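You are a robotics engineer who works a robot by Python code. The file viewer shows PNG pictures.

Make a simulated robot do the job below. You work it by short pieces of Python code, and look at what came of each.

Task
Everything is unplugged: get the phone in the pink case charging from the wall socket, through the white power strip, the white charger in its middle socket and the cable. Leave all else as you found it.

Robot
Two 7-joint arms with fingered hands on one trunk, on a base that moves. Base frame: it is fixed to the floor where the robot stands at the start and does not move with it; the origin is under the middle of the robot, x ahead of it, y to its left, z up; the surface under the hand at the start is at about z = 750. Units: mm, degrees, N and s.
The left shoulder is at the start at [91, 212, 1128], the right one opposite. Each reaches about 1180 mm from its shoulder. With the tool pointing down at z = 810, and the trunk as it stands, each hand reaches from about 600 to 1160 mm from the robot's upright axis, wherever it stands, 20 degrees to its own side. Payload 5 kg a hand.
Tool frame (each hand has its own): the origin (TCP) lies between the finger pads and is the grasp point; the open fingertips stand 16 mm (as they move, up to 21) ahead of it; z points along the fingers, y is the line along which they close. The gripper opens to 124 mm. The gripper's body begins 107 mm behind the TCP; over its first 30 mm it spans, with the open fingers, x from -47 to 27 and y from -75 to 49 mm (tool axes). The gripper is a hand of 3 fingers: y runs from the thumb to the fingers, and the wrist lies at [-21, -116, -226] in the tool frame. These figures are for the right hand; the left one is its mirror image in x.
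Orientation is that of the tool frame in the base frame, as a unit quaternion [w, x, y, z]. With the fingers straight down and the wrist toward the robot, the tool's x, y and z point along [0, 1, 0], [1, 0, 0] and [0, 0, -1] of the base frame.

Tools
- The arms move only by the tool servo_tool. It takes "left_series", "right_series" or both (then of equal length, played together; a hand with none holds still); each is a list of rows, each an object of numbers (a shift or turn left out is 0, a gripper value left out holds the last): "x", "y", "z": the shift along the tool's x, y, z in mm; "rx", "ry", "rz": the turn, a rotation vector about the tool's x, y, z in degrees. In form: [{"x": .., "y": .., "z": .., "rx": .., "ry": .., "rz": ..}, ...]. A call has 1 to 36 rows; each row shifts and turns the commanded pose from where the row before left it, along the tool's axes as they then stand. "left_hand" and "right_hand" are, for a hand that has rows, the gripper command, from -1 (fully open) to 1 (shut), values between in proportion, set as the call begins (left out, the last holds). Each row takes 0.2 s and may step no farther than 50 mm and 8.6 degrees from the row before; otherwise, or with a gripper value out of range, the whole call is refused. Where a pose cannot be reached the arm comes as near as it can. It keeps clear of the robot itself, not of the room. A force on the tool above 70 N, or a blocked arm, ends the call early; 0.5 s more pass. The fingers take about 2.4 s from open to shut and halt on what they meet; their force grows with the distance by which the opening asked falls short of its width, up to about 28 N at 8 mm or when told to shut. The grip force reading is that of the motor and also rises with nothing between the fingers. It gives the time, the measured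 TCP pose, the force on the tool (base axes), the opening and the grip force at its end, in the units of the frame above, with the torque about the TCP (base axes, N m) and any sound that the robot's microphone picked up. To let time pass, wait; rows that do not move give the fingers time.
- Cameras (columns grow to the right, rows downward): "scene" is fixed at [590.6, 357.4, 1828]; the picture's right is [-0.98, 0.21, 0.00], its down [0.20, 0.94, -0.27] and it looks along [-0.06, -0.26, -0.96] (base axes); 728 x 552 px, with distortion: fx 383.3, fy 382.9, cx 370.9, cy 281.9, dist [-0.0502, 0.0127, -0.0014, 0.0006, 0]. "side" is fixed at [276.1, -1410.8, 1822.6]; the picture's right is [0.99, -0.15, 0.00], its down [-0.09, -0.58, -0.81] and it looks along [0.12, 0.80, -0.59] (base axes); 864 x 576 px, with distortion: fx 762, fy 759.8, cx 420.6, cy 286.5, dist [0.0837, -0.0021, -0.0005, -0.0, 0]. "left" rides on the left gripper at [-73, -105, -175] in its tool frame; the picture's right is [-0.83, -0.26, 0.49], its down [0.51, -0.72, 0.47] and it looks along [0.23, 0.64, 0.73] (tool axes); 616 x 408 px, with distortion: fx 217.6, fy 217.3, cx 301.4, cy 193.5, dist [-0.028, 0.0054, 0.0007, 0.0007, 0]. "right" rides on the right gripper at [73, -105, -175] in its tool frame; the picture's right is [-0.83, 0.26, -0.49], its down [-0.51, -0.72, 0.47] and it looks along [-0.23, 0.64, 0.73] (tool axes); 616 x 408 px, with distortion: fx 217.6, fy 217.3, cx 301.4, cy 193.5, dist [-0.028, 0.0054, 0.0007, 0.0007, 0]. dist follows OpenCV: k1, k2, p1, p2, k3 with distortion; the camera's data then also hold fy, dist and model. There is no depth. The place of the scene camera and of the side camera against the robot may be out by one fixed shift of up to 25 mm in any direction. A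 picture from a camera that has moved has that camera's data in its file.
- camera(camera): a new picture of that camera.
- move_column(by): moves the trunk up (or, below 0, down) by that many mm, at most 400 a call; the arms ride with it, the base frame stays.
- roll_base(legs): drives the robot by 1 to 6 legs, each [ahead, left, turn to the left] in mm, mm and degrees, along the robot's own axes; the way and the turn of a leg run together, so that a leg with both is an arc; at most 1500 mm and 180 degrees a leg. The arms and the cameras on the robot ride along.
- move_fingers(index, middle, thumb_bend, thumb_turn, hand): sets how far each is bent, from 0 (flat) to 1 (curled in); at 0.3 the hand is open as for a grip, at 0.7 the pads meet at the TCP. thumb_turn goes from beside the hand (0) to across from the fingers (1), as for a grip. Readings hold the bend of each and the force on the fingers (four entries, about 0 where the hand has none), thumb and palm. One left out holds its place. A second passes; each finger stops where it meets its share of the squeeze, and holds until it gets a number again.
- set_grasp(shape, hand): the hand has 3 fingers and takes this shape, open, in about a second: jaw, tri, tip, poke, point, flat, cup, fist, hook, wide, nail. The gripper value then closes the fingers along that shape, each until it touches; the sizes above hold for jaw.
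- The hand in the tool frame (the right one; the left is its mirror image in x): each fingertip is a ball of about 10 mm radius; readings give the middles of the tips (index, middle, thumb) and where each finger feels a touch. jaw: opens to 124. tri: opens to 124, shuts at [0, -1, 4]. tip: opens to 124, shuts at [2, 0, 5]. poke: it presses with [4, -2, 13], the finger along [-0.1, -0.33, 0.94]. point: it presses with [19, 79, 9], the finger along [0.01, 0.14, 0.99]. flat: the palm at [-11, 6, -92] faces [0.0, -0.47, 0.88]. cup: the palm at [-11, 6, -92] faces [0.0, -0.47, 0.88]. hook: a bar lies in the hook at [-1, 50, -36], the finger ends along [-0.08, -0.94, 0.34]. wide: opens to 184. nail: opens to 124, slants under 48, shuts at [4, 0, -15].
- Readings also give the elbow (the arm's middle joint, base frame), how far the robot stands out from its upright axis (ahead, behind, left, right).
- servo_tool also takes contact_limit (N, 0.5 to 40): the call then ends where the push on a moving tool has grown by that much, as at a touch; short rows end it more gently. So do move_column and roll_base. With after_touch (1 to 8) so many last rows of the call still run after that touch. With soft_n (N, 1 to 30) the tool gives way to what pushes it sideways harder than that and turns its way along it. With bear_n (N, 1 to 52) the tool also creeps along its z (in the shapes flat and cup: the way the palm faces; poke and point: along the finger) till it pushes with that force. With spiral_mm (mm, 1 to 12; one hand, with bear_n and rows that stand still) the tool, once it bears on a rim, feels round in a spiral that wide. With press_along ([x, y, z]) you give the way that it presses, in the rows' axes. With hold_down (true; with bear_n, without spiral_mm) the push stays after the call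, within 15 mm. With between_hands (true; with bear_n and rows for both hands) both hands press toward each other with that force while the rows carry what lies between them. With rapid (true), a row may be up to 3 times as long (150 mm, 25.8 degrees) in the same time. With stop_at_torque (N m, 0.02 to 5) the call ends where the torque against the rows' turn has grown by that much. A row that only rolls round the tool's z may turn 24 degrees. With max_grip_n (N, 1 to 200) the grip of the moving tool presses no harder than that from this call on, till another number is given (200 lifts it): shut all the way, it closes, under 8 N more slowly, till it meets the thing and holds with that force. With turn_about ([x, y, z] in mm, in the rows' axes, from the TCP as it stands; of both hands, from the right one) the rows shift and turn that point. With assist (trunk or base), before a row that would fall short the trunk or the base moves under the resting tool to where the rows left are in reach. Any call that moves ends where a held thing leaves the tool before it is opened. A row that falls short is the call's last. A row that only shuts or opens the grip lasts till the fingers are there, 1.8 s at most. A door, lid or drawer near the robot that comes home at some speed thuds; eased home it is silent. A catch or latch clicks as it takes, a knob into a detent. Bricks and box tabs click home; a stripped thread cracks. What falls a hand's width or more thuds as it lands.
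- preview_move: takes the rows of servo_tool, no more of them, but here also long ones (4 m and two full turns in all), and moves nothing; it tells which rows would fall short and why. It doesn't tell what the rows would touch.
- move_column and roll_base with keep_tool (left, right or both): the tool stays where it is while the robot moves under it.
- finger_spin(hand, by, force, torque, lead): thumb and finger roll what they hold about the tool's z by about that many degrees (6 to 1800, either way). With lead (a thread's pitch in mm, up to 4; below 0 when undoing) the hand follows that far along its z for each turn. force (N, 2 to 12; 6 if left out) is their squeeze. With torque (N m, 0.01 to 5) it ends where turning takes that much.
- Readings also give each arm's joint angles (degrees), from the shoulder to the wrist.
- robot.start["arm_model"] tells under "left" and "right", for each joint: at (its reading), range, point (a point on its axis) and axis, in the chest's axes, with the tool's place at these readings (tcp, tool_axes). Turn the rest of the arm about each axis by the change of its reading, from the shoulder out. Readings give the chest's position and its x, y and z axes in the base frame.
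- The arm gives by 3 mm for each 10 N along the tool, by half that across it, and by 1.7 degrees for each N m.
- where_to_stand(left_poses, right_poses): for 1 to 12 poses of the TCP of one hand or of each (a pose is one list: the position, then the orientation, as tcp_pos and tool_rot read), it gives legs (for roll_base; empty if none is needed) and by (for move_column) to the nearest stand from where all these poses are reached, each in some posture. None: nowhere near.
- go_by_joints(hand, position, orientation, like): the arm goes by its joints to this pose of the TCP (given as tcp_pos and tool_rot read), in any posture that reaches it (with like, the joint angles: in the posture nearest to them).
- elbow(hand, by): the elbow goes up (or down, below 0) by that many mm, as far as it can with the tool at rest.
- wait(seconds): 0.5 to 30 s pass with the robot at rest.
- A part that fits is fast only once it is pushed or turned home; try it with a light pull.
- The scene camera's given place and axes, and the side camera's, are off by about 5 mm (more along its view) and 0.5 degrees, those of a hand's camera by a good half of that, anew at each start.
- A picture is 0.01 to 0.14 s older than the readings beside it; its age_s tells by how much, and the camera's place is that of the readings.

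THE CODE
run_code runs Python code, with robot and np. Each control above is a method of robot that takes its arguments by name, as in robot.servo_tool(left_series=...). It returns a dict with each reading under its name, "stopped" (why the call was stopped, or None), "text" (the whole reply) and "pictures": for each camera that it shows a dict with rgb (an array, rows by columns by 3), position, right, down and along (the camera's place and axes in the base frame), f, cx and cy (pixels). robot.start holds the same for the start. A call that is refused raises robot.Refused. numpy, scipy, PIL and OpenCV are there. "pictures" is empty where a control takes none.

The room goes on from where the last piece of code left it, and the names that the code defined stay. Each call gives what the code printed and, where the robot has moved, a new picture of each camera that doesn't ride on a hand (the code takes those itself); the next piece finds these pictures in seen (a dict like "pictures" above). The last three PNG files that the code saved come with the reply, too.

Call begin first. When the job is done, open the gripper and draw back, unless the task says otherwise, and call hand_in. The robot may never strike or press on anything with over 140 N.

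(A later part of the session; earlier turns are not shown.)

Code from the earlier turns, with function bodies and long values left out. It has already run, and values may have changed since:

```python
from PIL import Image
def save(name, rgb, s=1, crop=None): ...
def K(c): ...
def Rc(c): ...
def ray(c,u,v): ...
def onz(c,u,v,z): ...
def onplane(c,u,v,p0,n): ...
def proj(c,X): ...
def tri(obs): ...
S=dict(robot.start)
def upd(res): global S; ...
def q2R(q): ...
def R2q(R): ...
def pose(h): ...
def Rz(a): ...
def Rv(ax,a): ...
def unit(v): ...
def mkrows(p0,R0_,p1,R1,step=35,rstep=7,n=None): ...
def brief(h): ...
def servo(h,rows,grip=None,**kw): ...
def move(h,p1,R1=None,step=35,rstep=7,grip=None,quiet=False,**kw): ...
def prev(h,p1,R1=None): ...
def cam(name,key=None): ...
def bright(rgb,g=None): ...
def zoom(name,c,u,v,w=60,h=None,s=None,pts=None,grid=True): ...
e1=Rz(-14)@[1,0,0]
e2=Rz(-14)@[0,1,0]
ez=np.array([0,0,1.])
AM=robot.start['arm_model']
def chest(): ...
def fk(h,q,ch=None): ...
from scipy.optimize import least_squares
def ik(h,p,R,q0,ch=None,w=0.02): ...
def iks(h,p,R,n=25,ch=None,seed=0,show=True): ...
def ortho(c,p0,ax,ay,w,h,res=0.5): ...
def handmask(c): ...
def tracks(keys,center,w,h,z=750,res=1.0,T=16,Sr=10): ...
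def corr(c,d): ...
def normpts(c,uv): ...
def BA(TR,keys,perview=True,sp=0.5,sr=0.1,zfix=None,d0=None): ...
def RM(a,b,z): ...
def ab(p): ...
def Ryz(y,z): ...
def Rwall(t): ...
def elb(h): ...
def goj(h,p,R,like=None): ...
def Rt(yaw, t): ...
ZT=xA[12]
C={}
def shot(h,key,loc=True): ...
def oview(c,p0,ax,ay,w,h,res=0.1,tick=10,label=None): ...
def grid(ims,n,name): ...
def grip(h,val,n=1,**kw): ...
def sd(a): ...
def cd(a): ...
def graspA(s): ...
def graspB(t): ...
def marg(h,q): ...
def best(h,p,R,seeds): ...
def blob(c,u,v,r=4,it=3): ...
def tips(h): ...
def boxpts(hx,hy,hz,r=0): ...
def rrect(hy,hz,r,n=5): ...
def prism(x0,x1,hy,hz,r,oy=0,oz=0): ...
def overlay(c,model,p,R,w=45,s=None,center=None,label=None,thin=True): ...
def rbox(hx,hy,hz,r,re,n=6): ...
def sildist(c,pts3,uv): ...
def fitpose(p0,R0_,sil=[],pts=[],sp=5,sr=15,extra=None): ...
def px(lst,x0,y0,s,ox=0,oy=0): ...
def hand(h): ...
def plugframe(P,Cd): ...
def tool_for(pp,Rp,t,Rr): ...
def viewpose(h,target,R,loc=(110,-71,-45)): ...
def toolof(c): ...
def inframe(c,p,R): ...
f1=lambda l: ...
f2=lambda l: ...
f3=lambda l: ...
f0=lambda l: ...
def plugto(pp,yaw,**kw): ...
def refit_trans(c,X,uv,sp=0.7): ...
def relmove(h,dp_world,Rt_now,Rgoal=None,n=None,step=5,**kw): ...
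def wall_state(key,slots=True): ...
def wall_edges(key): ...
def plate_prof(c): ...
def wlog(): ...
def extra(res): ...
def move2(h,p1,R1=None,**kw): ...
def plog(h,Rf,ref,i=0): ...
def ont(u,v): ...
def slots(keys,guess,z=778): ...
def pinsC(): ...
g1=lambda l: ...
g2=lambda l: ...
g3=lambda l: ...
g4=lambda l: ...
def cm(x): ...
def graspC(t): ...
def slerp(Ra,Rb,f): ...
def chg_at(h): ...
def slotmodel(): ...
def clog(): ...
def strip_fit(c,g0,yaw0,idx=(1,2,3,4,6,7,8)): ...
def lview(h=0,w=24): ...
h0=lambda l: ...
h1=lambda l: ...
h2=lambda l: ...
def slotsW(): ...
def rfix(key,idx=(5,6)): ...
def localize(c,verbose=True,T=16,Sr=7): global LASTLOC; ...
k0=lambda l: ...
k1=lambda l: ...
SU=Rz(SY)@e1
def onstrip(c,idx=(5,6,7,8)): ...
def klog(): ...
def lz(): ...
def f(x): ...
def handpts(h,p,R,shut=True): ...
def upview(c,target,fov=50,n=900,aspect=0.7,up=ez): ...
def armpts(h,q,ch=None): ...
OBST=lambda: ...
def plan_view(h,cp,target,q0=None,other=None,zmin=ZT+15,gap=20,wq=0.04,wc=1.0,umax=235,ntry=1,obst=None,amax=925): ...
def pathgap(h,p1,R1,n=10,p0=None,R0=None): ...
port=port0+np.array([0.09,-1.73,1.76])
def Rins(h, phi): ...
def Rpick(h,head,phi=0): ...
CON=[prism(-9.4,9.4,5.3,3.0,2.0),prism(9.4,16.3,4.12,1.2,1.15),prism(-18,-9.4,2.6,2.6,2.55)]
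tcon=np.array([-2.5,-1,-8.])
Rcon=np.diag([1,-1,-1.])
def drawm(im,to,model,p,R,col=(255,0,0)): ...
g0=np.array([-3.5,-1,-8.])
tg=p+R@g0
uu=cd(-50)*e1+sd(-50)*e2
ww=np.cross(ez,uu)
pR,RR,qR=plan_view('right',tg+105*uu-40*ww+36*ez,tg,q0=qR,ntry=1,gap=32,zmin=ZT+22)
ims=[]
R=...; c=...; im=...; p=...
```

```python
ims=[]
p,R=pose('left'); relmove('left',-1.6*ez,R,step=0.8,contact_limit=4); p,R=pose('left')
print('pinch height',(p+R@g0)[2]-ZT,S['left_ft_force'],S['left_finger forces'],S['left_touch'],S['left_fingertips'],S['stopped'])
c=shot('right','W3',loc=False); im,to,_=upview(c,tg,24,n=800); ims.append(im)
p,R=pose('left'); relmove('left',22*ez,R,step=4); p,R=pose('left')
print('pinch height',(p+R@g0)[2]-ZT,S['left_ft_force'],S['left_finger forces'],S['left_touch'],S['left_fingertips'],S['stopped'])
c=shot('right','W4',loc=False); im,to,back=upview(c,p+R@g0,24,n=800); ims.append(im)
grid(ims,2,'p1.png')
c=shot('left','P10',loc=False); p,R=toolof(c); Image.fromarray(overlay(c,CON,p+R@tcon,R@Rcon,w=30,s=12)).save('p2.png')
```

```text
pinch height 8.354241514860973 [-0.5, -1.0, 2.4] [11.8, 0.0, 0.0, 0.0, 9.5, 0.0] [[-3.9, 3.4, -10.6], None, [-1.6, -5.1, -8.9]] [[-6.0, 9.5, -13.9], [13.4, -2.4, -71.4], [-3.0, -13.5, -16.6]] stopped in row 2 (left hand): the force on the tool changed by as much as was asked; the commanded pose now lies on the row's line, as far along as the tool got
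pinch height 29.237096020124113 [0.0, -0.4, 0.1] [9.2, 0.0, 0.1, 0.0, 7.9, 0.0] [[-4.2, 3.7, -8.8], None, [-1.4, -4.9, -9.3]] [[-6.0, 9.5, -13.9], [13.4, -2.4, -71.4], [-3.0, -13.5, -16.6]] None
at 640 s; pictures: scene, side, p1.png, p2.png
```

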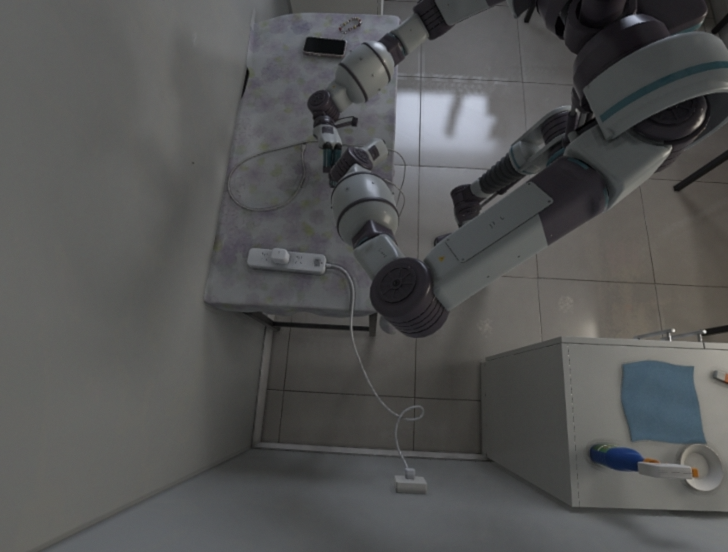

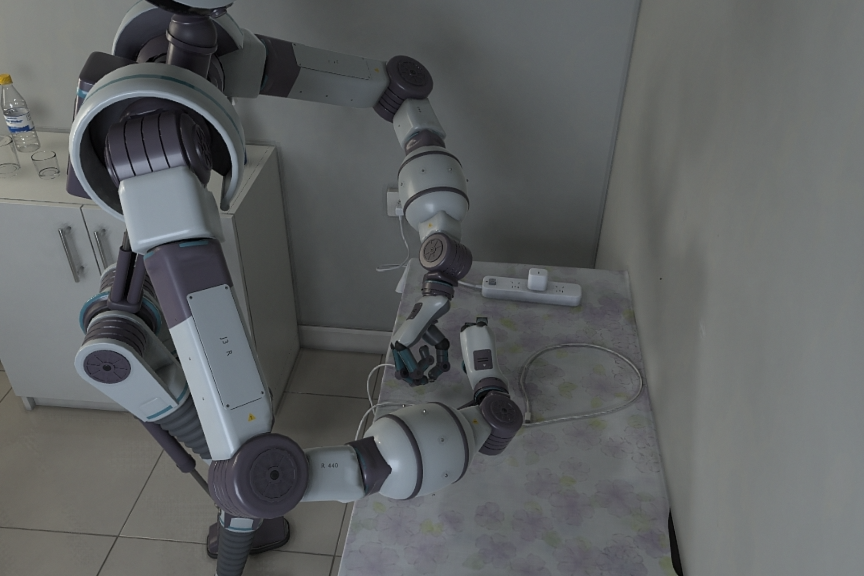

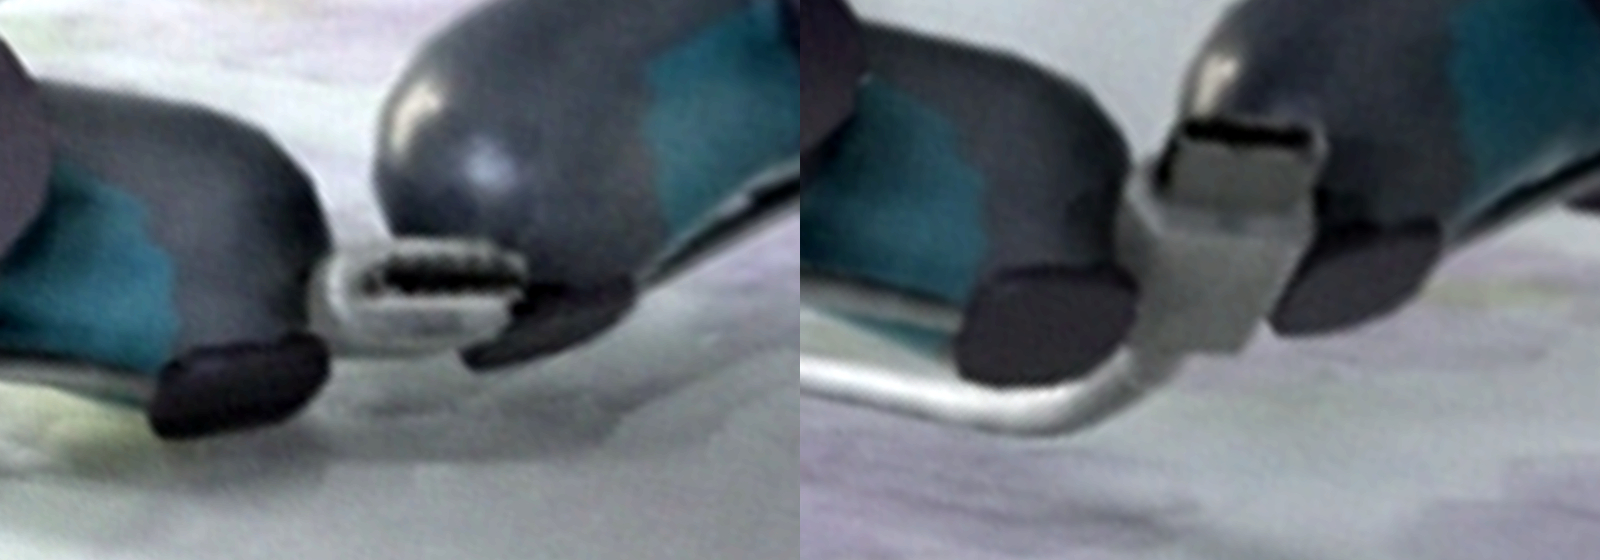

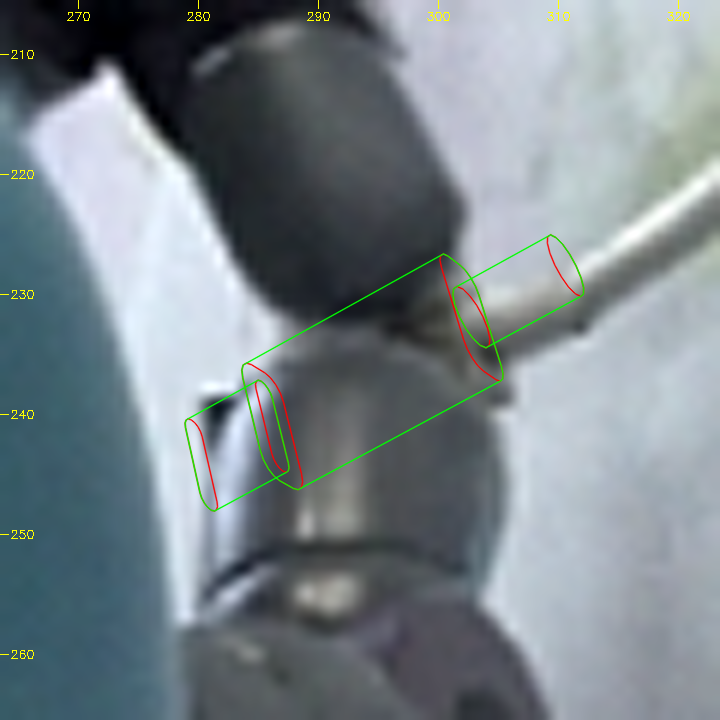

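```python
ims=[]
for gN in (15,22):
    grip('left',1.0,4,max_grip_n=gN); p,R=pose('left'); print(S['left_gripper_force'],S['left_finger forces'],S['left_touch'],S['left_fingertips'])
    c=shot('right','W5',loc=False); im,to,back=upview(c,p+R@g0,24,n=800); ims.append(im)
grid(ims,2,'p1.png')
c=shot('left','P11',loc=False); p,R=toolof(c); Image.fromarray(overlay(c,CON,p+R@tcon,R@Rcon,w=30,s=12)).save('p2.png')
```

```text
14.9 [16.7, 0.0, 0.1, 0.0, 13.7, 0.0] [[-3.7, 2.6, -9.5], None, [-3.7, -5.8, -7.7]] [[-6.6, 10.2, -14.6], [13.4, -2.4, -71.4], [-1.9, -13.1, -16.5]]
22.3 [24.2, 0.0, 0.0, 0.0, 20.8, 0.1] [[-3.0, 3.4, -8.6], None, [-2.8, -5.9, -9.1]] [[-5.8, 9.5, -13.6], [13.4, -2.4, -71.4], [-1.9, -13.1, -16.5]]
at 642 s; pictures: scene, side, p1.png, p2.png
```

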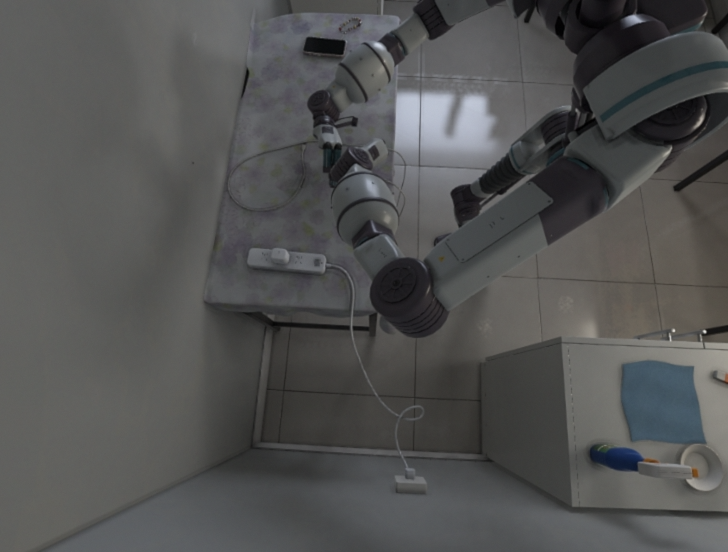

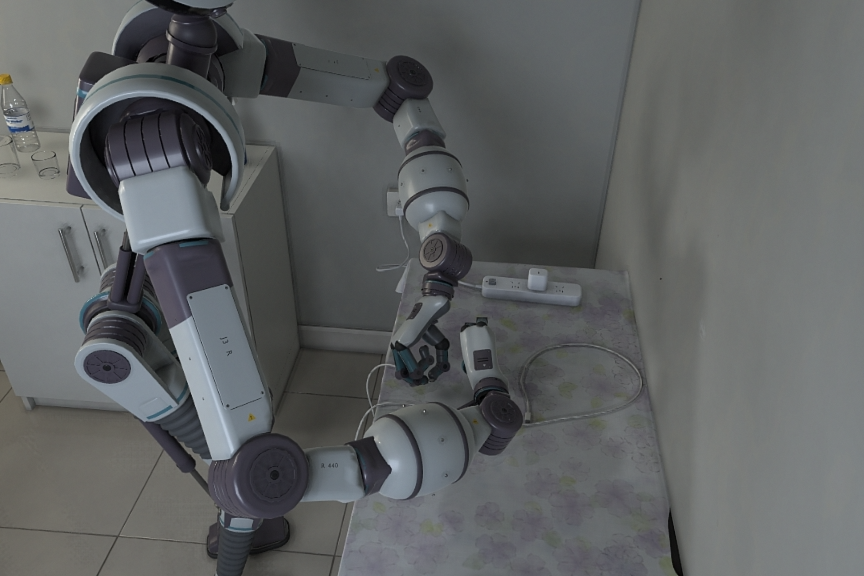

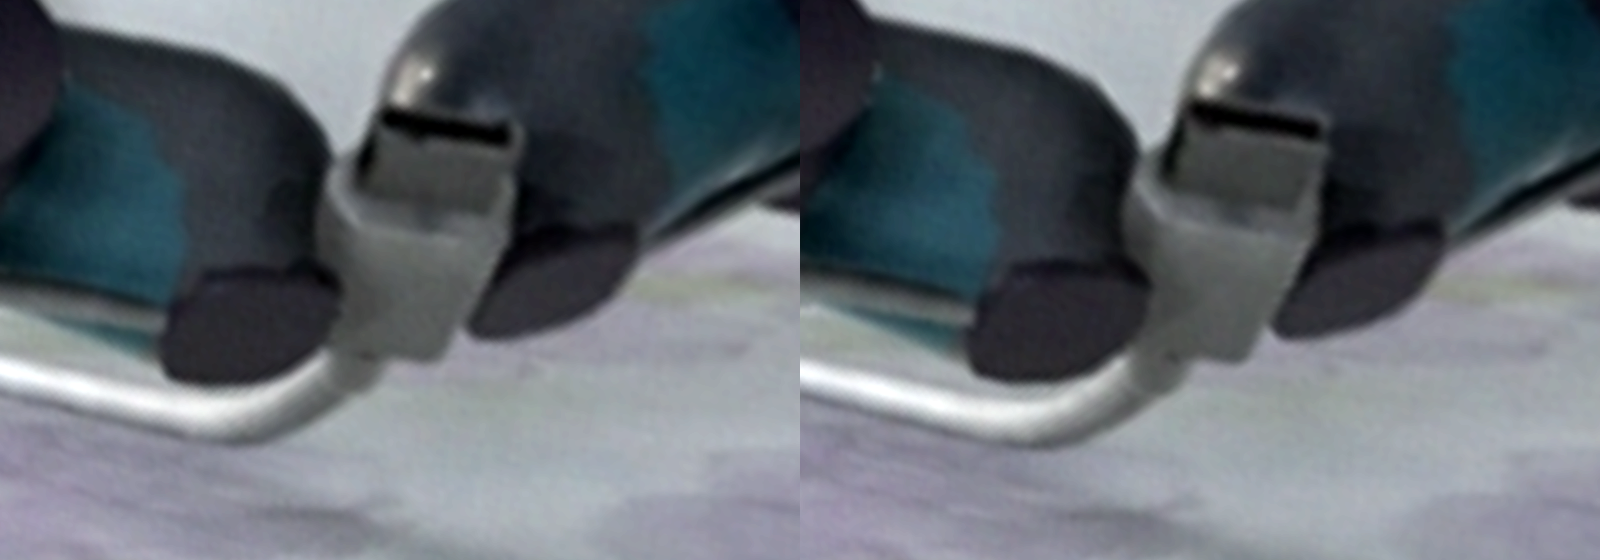

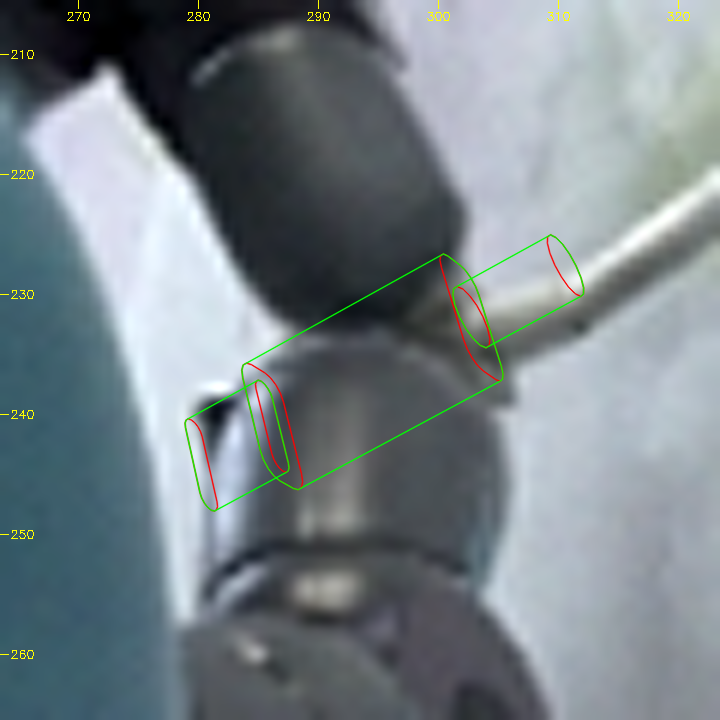

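```python
pR1,RR1=pose('right')
move('right',pR1-120*e2+60*e1+60*ez,RR1,quiet=True); move('right',RM(720,-380,930),Rt(10,20)); elb('right')
def Rhead(head,pitch): # left hand: connector heading, tip pitched down by pitch
    return Rpick('left',head,-pitch)
p,R=pose('left'); move('left',RM(540,-170,850),Rhead(-45,-10),step=15,rstep=5)
move('left',RM(580,-80,870),Rhead(45,0),step=15,rstep=6); elb('left'); print(S['left_finger forces'],S['left_touch'])
c=shot('left','P12',loc=False); save('p2.png',bright(c['rgb']),2)
```

```text
right t 645.9 p [ 605.9 -542.7  928. ] y [0.93 0.17 0.34] z [ 0.33  0.06 -0.94] F [-0.4, -0.1, 0.6] w 5.0 g 0.1 J [32.0, 85.9, -39.4, 124.7, 13.3, -29.7, 70.7] el [89.4, -836.8, 1260.7] stop None
   err [-0.78  0.2  -2.  ] 0.38
   elbow room [ 289.18 -790.32 1260.7 ]
left t 647.5 p [ 483.  -295.9  852. ] y [-0.86 -0.51  0.01] z [ 0.08 -0.15 -0.98] F [0.7, -0.1, -1.1] w 0.2 g 21.9 J [106.7, 17.3, -115.3, 101.2, -57.5, 46.0, 89.3] el [512.5, 173.7, 1268.3] stop None
   err [ 0.17 -0.31  2.  ] 0.59
left t 651.2 p [ 543.6 -216.3  869.5] y [ 0.52 -0.86 -0.  ] z [ 0.    0.01 -1.  ] F [-0.2, 0.0, 0.2] w 0.1 g 22.0 J [131.0, 12.2, -147.0, 119.1, 7.2, -23.2, 110.2] el [498.8, 144.8, 1454.5] stop None
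   err [ 0.18  1.64 -0.5 ] 0.47
   elbow room [ 448.95  261.17 1454.5 ]
[23.6, 0.0, 0.0, 0.0, 20.5, 0.0] [[-4.2, 2.8, -8.8], None, [-4.4, -6.1, -7.6]]
at 652 s; pictures: scene, side, p2.png
```

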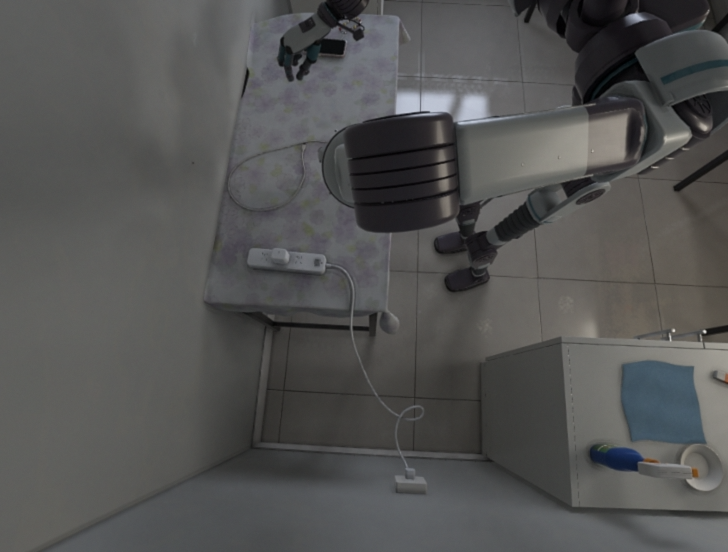

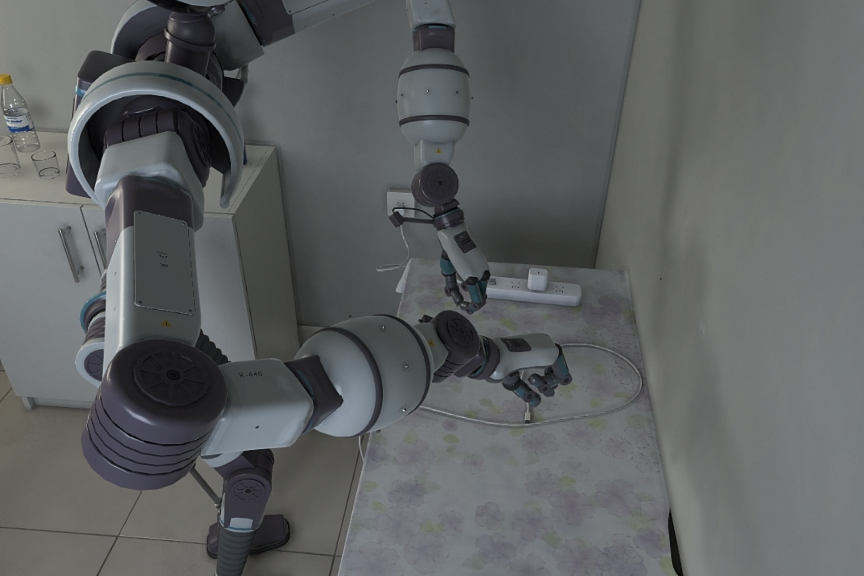

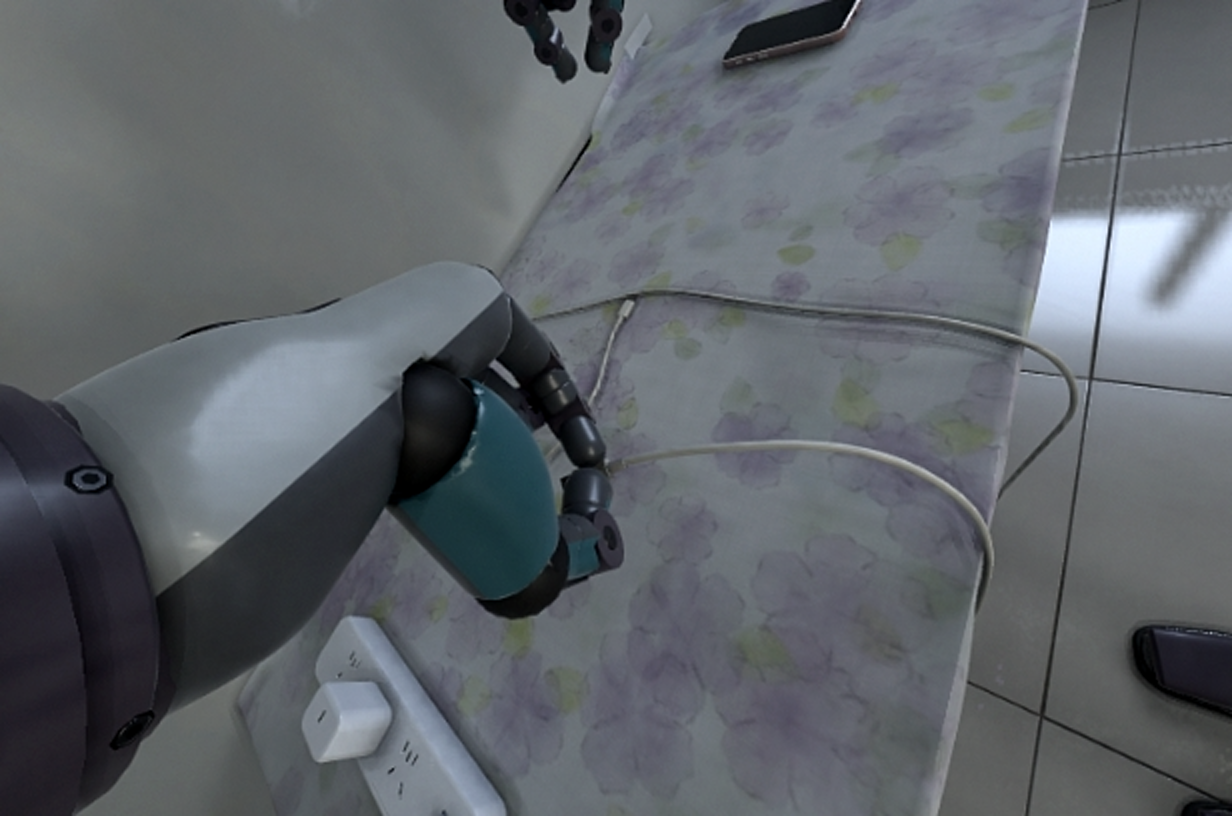

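```python
RI=Rins('left',3); pI=port+65*ez-RI@g0-25*SU
qa=np.array(S['left_joint angles']); qb,e=ik('left',pI,RI,[50,30,-72,95,130,78,8],w=0.05); print(qb.round(0),e,marg('left',qb))
def jpath(h,qa,qb,n=8,lift=30,wp=0.5):
    lo,hi=np.array(AM[h]['range']).T; ch=chest(); pa=fk(h,qa,ch)[0]; pb=fk(h,qb,ch)[0]; out=[]
    for t in np.linspace(0,1,n+1)[1:]:
        qi=qa+(qb-qa)*t; pt=pa+(pb-pa)*t+lift*np.sin(np.pi*t)*ez
        s=least_squares(lambda q: np.r_[wp*(fk(h,q,ch)[0]-pt),(q-qi)*[1,1,1,1,2,2,2]],np.clip(qi,lo+3,hi-3),bounds=(lo+2,hi-2))
        p,R,P,r=armpts(h,s.x,ch); out.append((p,R,s.x))
        u=R[:,0]*(1 if h=='left' else -1)
        print(s.x.round(0),'tcp',ab(p).round(0),'head %.0f pitch %.0f'%(np.degrees(np.arctan2(u@e2,u@e1)),np.degrees(np.arcsin(-u[2]))),'y',np.round([R[:,1]@e1,R[:,1]@e2,R[2,1]],2),'zmin %.0f'%(P[:,2]-r).min(),'el',ab(P[-1]).round(0))
    return out
JP=jpath('left',qa,qb,10,lift=10)
```

```text
[ 50.  32. -71. 102. 130.  82.   5.] 0.006217815707942689 32.984824269840644
[ 128.   20. -143.  115.   20.  -13.  100.] tcp [594. -62. 872.] head 50 pitch 9 y [ 0.76 -0.65 -0.01] zmin 850 el [ 428.  320. 1427.]
[ 122.   29. -139.  110.   32.   -3.   89.] tcp [610. -44. 875.] head 54 pitch 22 y [ 0.82 -0.57  0.04] zmin 853 el [ 395.  381. 1378.]
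[ 113.   38. -132.  105.   44.    8.   78.] tcp [625. -26. 878.] head 57 pitch 37 y [ 0.89 -0.44  0.15] zmin 856 el [ 349.  434. 1310.]
[ 101.   44. -123.  102.   56.   18.   68.] tcp [641.  -5. 882.] head 57 pitch 50 y [ 0.94 -0.24  0.26] zmin 860 el [ 302.  464. 1241.]
[  89.   48. -115.   99.   69.   29.   57.] tcp [656.  16. 885.] head 53 pitch 59 y [0.94 0.   0.34] zmin 863 el [ 263.  473. 1180.]
[  78.   48. -106.   98.   82.   40.   47.] tcp [670.  38. 887.] head 46 pitch 65 y [0.89 0.28 0.37] zmin 819 el [ 232.  467. 1126.]
[ 68.  47. -97.  98.  94.  51.  36.] tcp [685.  60. 888.] head 41 pitch 70 y [0.76 0.55 0.34] zmin 786 el [ 209.  450. 1074.]
[ 59.  43. -88.  99. 106.  62.  26.] tcp [699.  82. 887.] head 40 pitch 75 y [0.56 0.79 0.25] zmin 775 el [ 194.  422. 1026.]
[ 53.  38. -79. 101. 118.  72.  15.] tcp [713. 105. 885.] head 47 pitch 82 y [0.32 0.94 0.13] zmin 789 el [187. 386. 984.]
[ 50.  32. -71. 102. 130.  82.   5.] tcp [725. 128. 883.] head 175 pitch 87 y [0.08 1.   0.  ] zmin 826 el [192. 348. 954.]
at 652 s; pictures: none, as the robot has not moved
```

```python
JP=jpath('left',qa,qb,10,lift=70,wp=1.0)
for i in (1,3,5):
    p,R,q=JP[i]; goj('left',p,R,like=q); print('   ',S['left_finger forces'])
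    if S['stopped']: break
c=shot('left','P12',loc=False); save('p2.png',bright(c['rgb']),2)
```

```text
[ 129.   21. -143.  116.   20.  -13.  100.] tcp [594. -60. 891.] head 49 pitch 9 y [ 0.76 -0.65  0.01] zmin 869 el [ 419.  327. 1441.]
[ 125.   32. -138.  113.   32.   -3.   89.] tcp [609. -40. 911.] head 53 pitch 22 y [ 0.82 -0.57  0.08] zmin 889 el [ 377.  397. 1397.]
[ 115.   42. -130.  109.   44.    8.   79.] tcp [624. -20. 928.] head 55 pitch 38 y [ 0.88 -0.42  0.2 ] zmin 906 el [ 325.  453. 1328.]
[ 103.   48. -121.  106.   56.   19.   68.] tcp [639.   1. 940.] head 53 pitch 50 y [ 0.92 -0.22  0.32] zmin 918 el [ 279.  481. 1258.]
[  91.   51. -112.  104.   69.   30.   58.] tcp [654.  22. 945.] head 46 pitch 59 y [0.92 0.02 0.39] zmin 908 el [ 245.  488. 1198.]
[  80.   51. -104.  103.   81.   41.   47.] tcp [668.  43. 943.] head 38 pitch 64 y [0.86 0.29 0.41] zmin 857 el [ 221.  480. 1142.]
[ 69.  49. -96. 102.  94.  52.  37.] tcp [683.  64. 935.] head 32 pitch 68 y [0.74 0.56 0.37] zmin 819 el [ 203.  461. 1088.]
[ 60.  44. -87. 102. 106.  62.  26.] tcp [697.  85. 921.] head 32 pitch 74 y [0.56 0.79 0.26] zmin 799 el [ 191.  431. 1035.]
[ 53.  39. -79. 102. 118.  72.  15.] tcp [711. 107. 903.] head 38 pitch 81 y [0.33 0.94 0.13] zmin 802 el [186. 391. 988.]
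[ 50.  32. -71. 102. 130.  82.   5.] tcp [725. 128. 883.] head 175 pitch 87 y [0.08 1.   0.  ] zmin 826 el [192. 348. 954.]
left t 653.8 p [ 582.  -185.8  911.7] y [ 0.66 -0.75  0.09] z [-0.24 -0.31 -0.92] F [-0.2, 0.3, -0.8] w 0.1 g 21.8 J [126.3, 31.5, -138.8, 113.2, 23.5, -2.6, 97.8] el [463.4, 291.6, 1400.0] stop None
    [23.5, 0.0, 0.1, 0.0, 21.5, 0.1]
left t 655.9 p [ 619.3 -153.6  939.6] y [ 0.84 -0.43  0.32] z [-0.21 -0.81 -0.55] F [-1.0, 0.9, 0.0] w 0.1 g 22.3 J [102.1, 49.4, -118.3, 106.6, 52.8, 17.4, 70.8] el [382.4, 405.6, 1243.1] stop None
    [23.4, 0.0, 0.0, 0.0, 21.9, 0.0]
Traceback (most recent call last):
  File "code133", line 3, in <module>
    p,R,q=JP[i]; goj('left',p,R,like=q); print('   ',S['left_finger forces'])
                 ~~~^^^^^^^^^^^^^^^^^^^
  File "code15", line 4, in goj
    res=upd(robot.go_by_joints(hand=h,position=[float(v) for v in p],orientation=R2q(R),**kw)); brief(h); return res
            ~~~~~~~~~~~~~~~~~~^^^^^^^^^^^^^^^^^^^^^^^^^^^^^^^^^^^^^^^^^^^^^^^^^^^^^^^^^^^^^^^
Refused: it found no way there; nothing moved
at 656 s; pictures: scene, side
```

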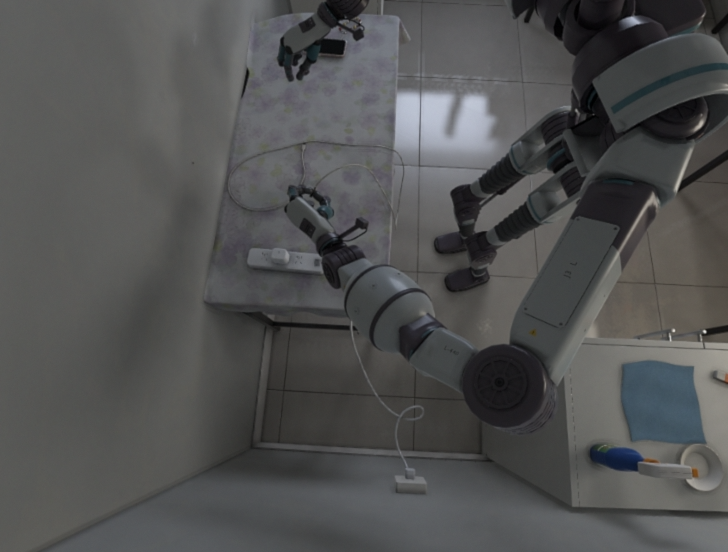

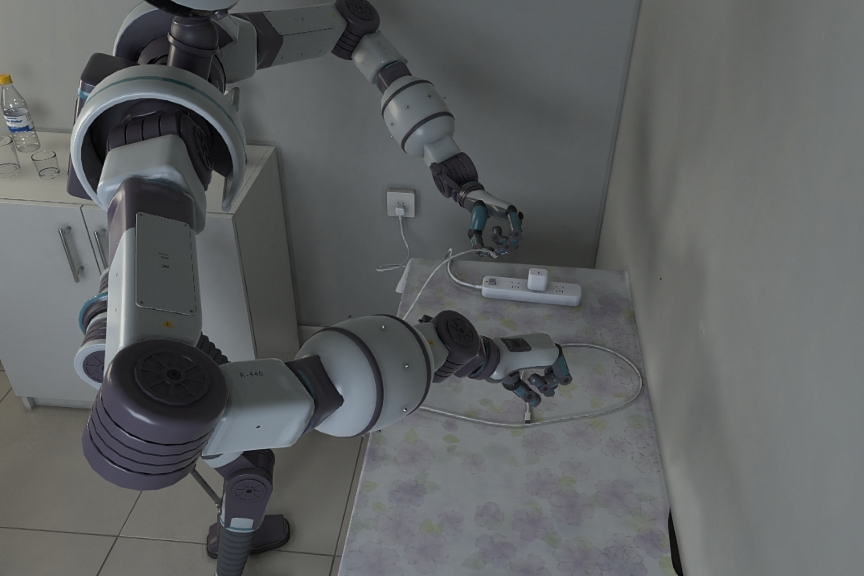

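```python
for i in (5,6):
    p,R,q=JP[i]; move('left',p+(15*ez if i==6 else 0),R,step=20,rstep=6); elb('left'); print('   ',S['left_finger forces'])
    if S['stopped']: break
c=shot('left','P12',loc=False); save('p2.png',bright(c['rgb']),2)
```

```text
left t 657.8 p [ 660.3 -121.5  944.8] y [0.91 0.07 0.41] z [ 0.13 -0.98 -0.12] F [0.4, 0.2, 0.1] w 0.1 g 22.0 J [74.3, 51.9, -95.3, 103.1, 77.1, 36.1, 48.8] el [311.0, 416.6, 1117.9] stop None
   err [ 1.42 -1.39  1.33] 0.51
   elbow room [ 200.98  479.46 1117.9 ]
    [24.4, 0.1, 0.1, 0.1, 21.2, 0.0]
left t 658.9 p [ 678.8 -102.   949.5] y [0.85 0.37 0.37] z [ 0.39 -0.92  0.03] F [0.0, 0.5, 0.2] w 0.1 g 21.9 J [65.6, 49.9, -88.7, 104.8, 93.7, 47.7, 34.0] el [292.2, 407.7, 1072.4] stop None
   err [ 0.74  1.08 -0.66] 0.44
   elbow room [ 184.89  466.28 1072.4 ]
    [24.9, 0.1, 0.0, 0.0, 22.1, 0.0]
at 659 s; pictures: scene, side, p2.png
```

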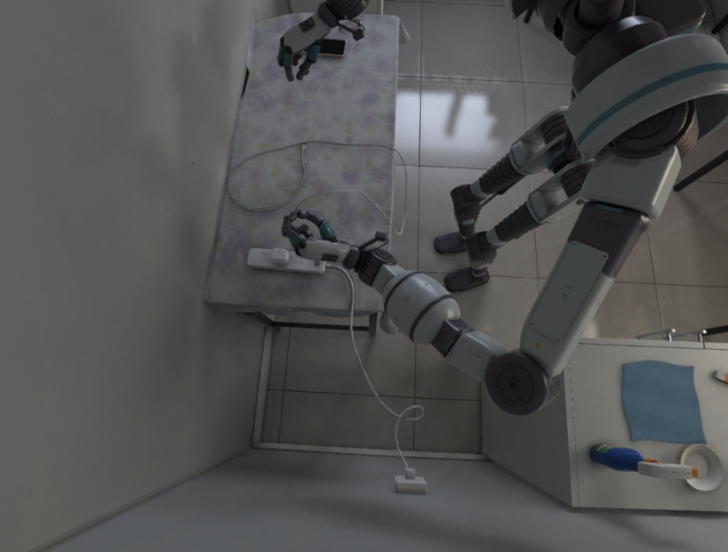

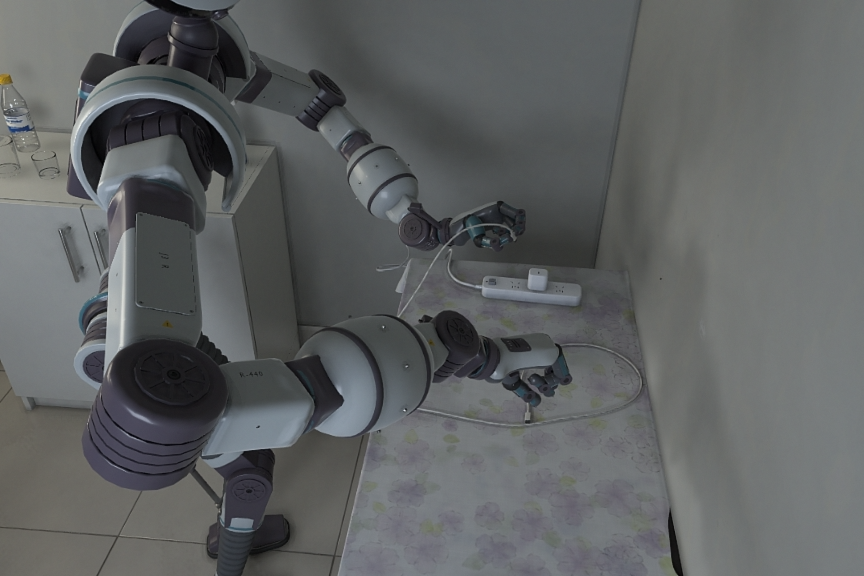

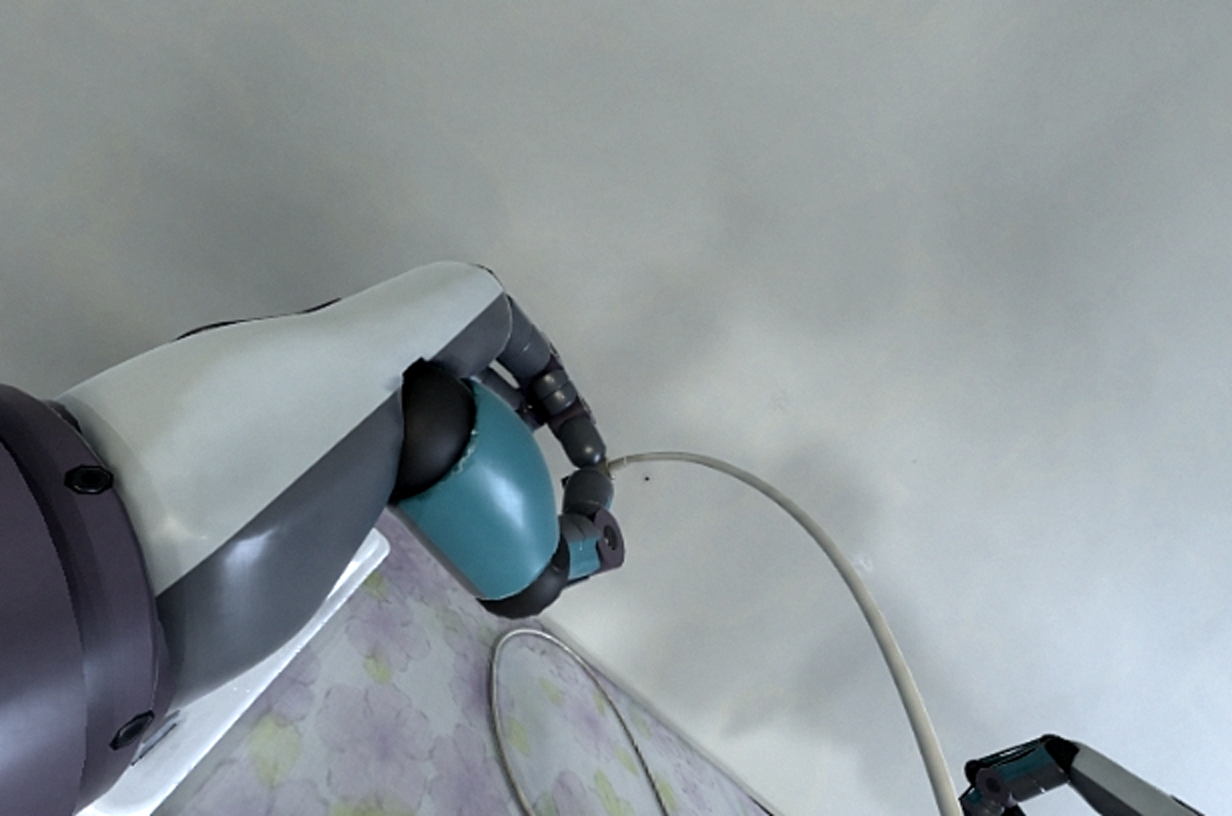

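```python
move('left',RM(715,100,955),Rz(-25)@Rins('left',10),step=20,rstep=6); elb('left')
move('left',RM(735,120,945),Rins('left',8),step=20,rstep=5); elb('left'); print('   ',S['left_finger forces'])
c=shot('left','P12',loc=False); save('p2.png',bright(c['rgb']),2)
```

```text
left t 660.4 p [716.5 -76.7 954. ] y [ 0.69  0.72 -0.  ] z [ 0.71 -0.68 -0.17] F [0.2, 0.9, 0.2] w 0.1 g 22.1 J [65.8, 47.8, -82.8, 116.9, 146.0, 63.3, 0.8] el [300.8, 393.6, 1067.9] stop None
   err [-1.45 -0.76 -1.  ] 0.2
   elbow room [ 196.64  454.68 1067.9 ]
left t 661.8 p [729.4 -67.1 950.8] y [0.53 0.85 0.01] z [ 0.83 -0.53 -0.16] F [0.1, 0.3, 0.2] w 0.1 g 22.0 J [64.0, 42.6, -81.1, 115.0, 145.8, 76.6, -0.8] el [313.1, 361.2, 1037.1] stop stopped in row 5 (left hand): the held thing left the tool; the commanded pose is now the measured one
   err [-12.8   -5.72   5.8 ] 13.79
   elbow room [ 216.42  426.22 1037.1 ]
    [0.1, 0.1, 0.0, 0.1, 0.0, 0.1]
at 662 s; pictures: scene, side, p2.png
```

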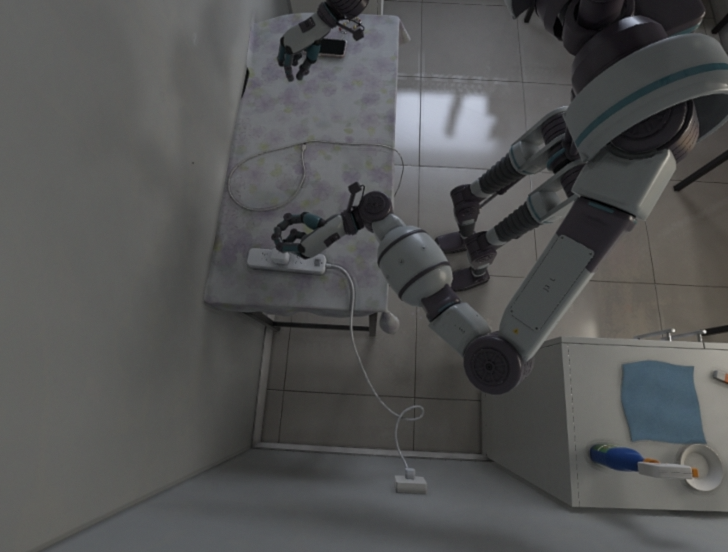

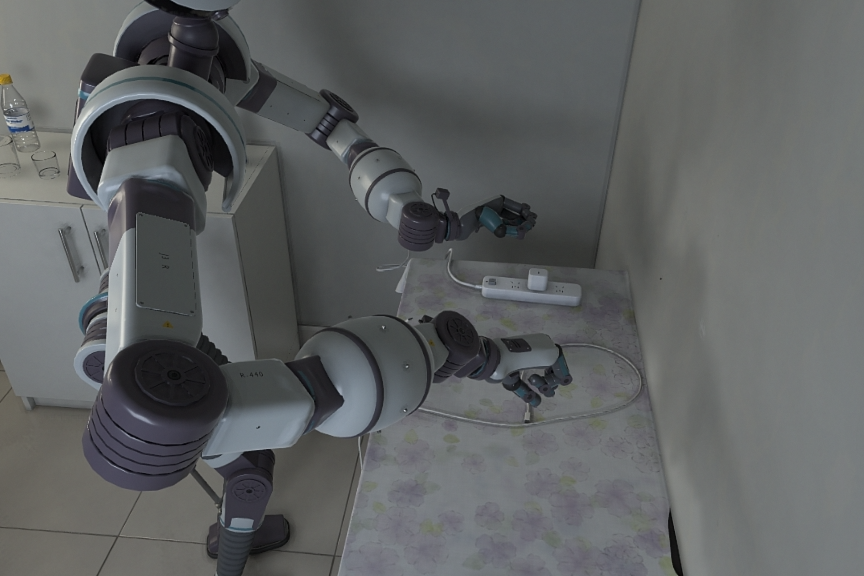

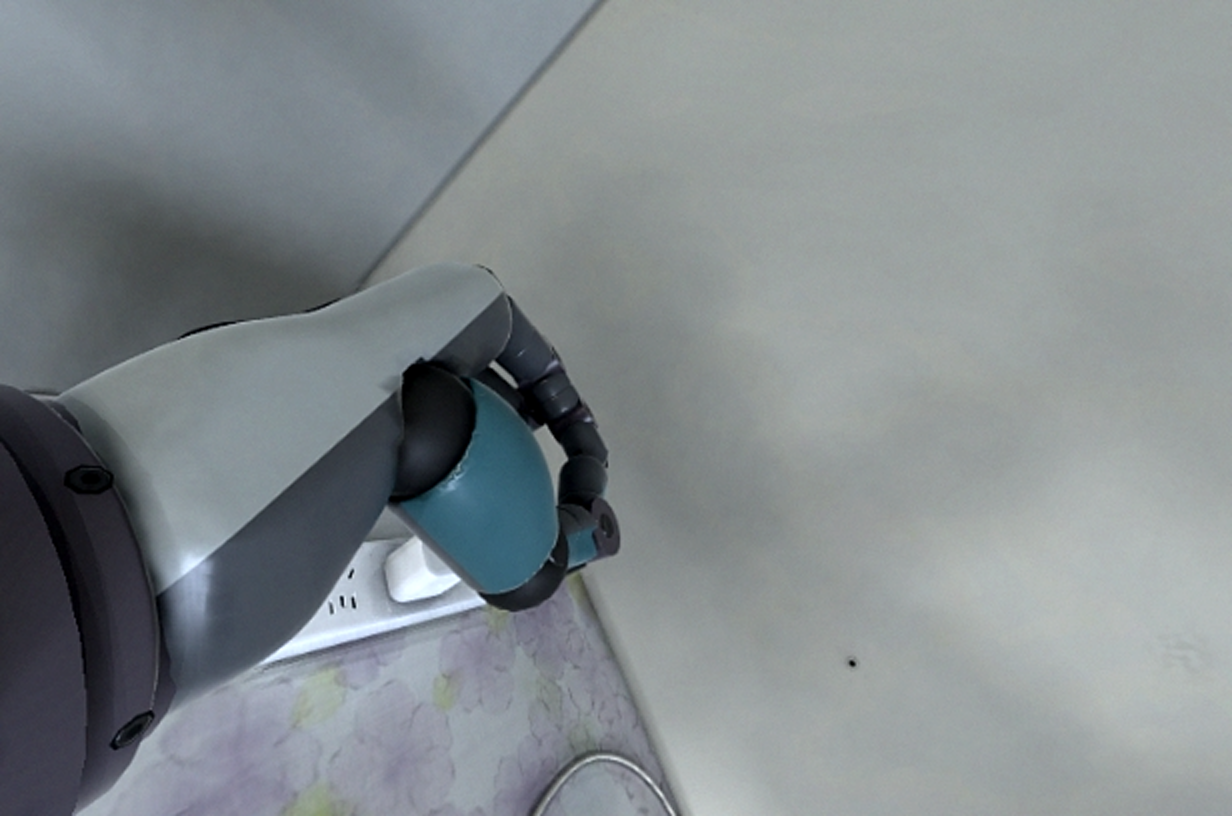

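```python
print(S['text'][:600])
save('a.png',bright(seen['scene']['rgb'][100:330,220:460]),4.5)
c=shot('right','X1',loc=False); save('b.png',bright(c['rgb']),2)
```

```text
clock: 661.8
left_tcp_pos: [729.4, -67.1, 950.8]
left_tool_rot: [0.622, 0.214, 0.732, -0.178]
left_ft_force: [0.1, 0.3, 0.2]
left_moment: [0.02, 0.02, 0.02]
left_width: 0.1
left_gripper_force: 22.0
left_shape: nail
left_bend: [0.76, 1.0, 0.55, 1.0]
left_finger forces: [0.1, 0.1, 0.0, 0.1, 0.0, 0.1]
left_fingertips: [[-6.1, 6.1, -15.8], [13.4, -2.4, -71.4], [-2.2, -6.8, -19.3]]
left_joint angles: [64.0, 42.6, -81.1, 115.0, 145.8, 76.6, -0.8]
left_elbow: [313.1, 361.2, 1037.1]
right_tcp_pos: [606.2, -543.3, 929.8]
right_tool_rot: [0.112, 0.631, 0.756, 0.133]
right_ft_force: [0.2, 0.0, 0.1]
right
at 665 s; pictures: a.png, b.png
```

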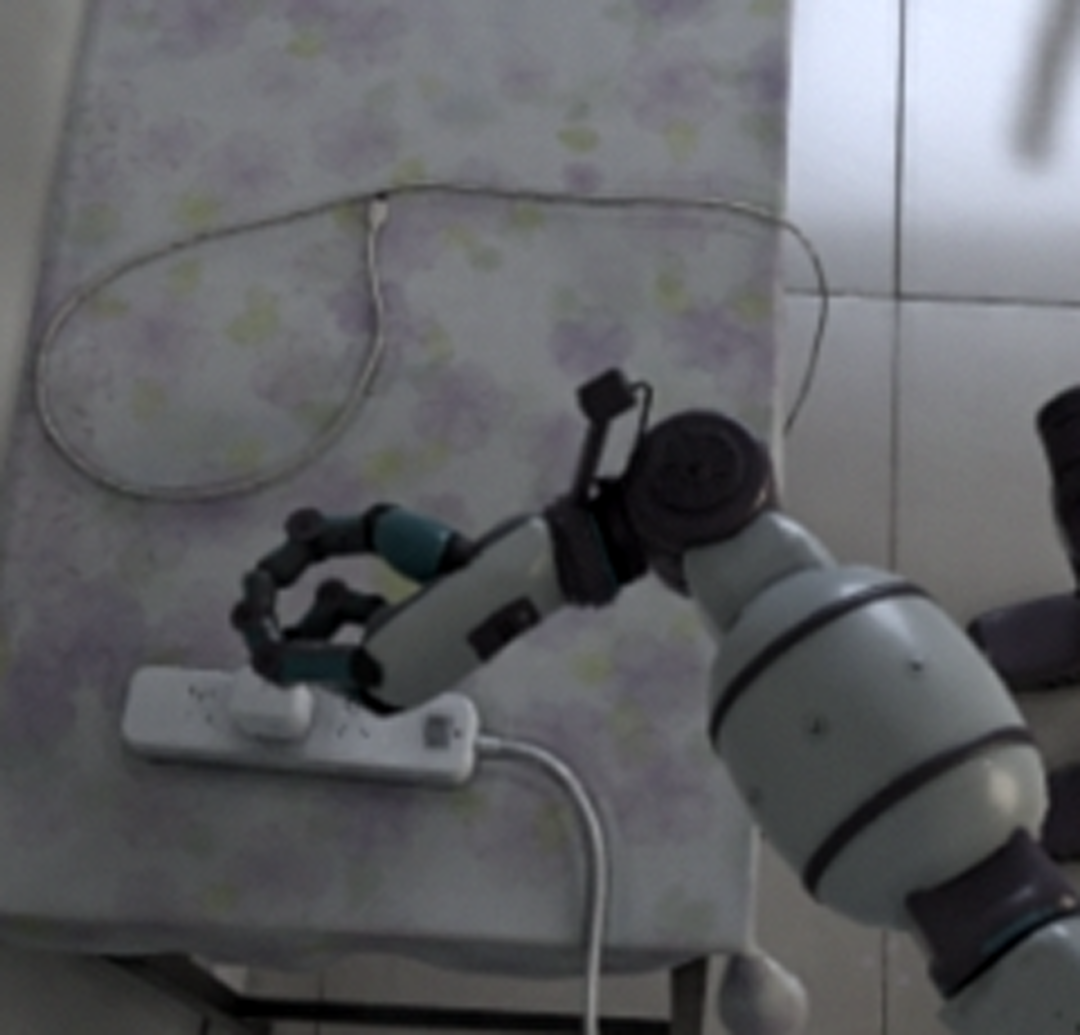

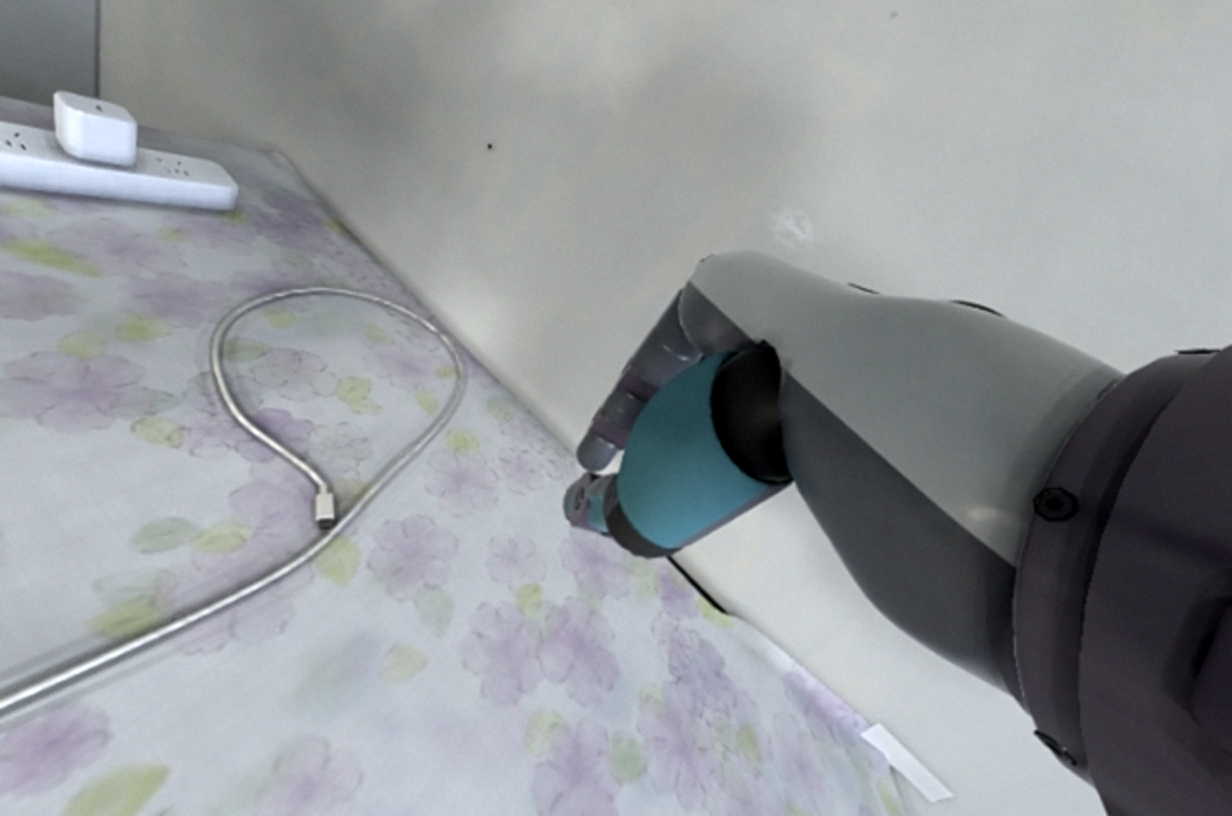

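```python
cs=cam('scene'); cd_=cam('side'); c2=shot('right','X2',loc=False)
save('a.png',bright(cs['rgb'][100:330,220:460]),4)
save('b.png',bright(cd_['rgb'][280:576,200:560]),3)
print(np.abs(c2['rgb'].astype(float)-C['X1']['rgb']).mean())
save('c.png',np.hstack([bright(C['X1']['rgb'][130:380,0:280]),bright(c2['rgb'][130:380,0:280])]),2.5)
```

```text
13.271820091673034
at 666 s; pictures: a.png, b.png, c.png
```

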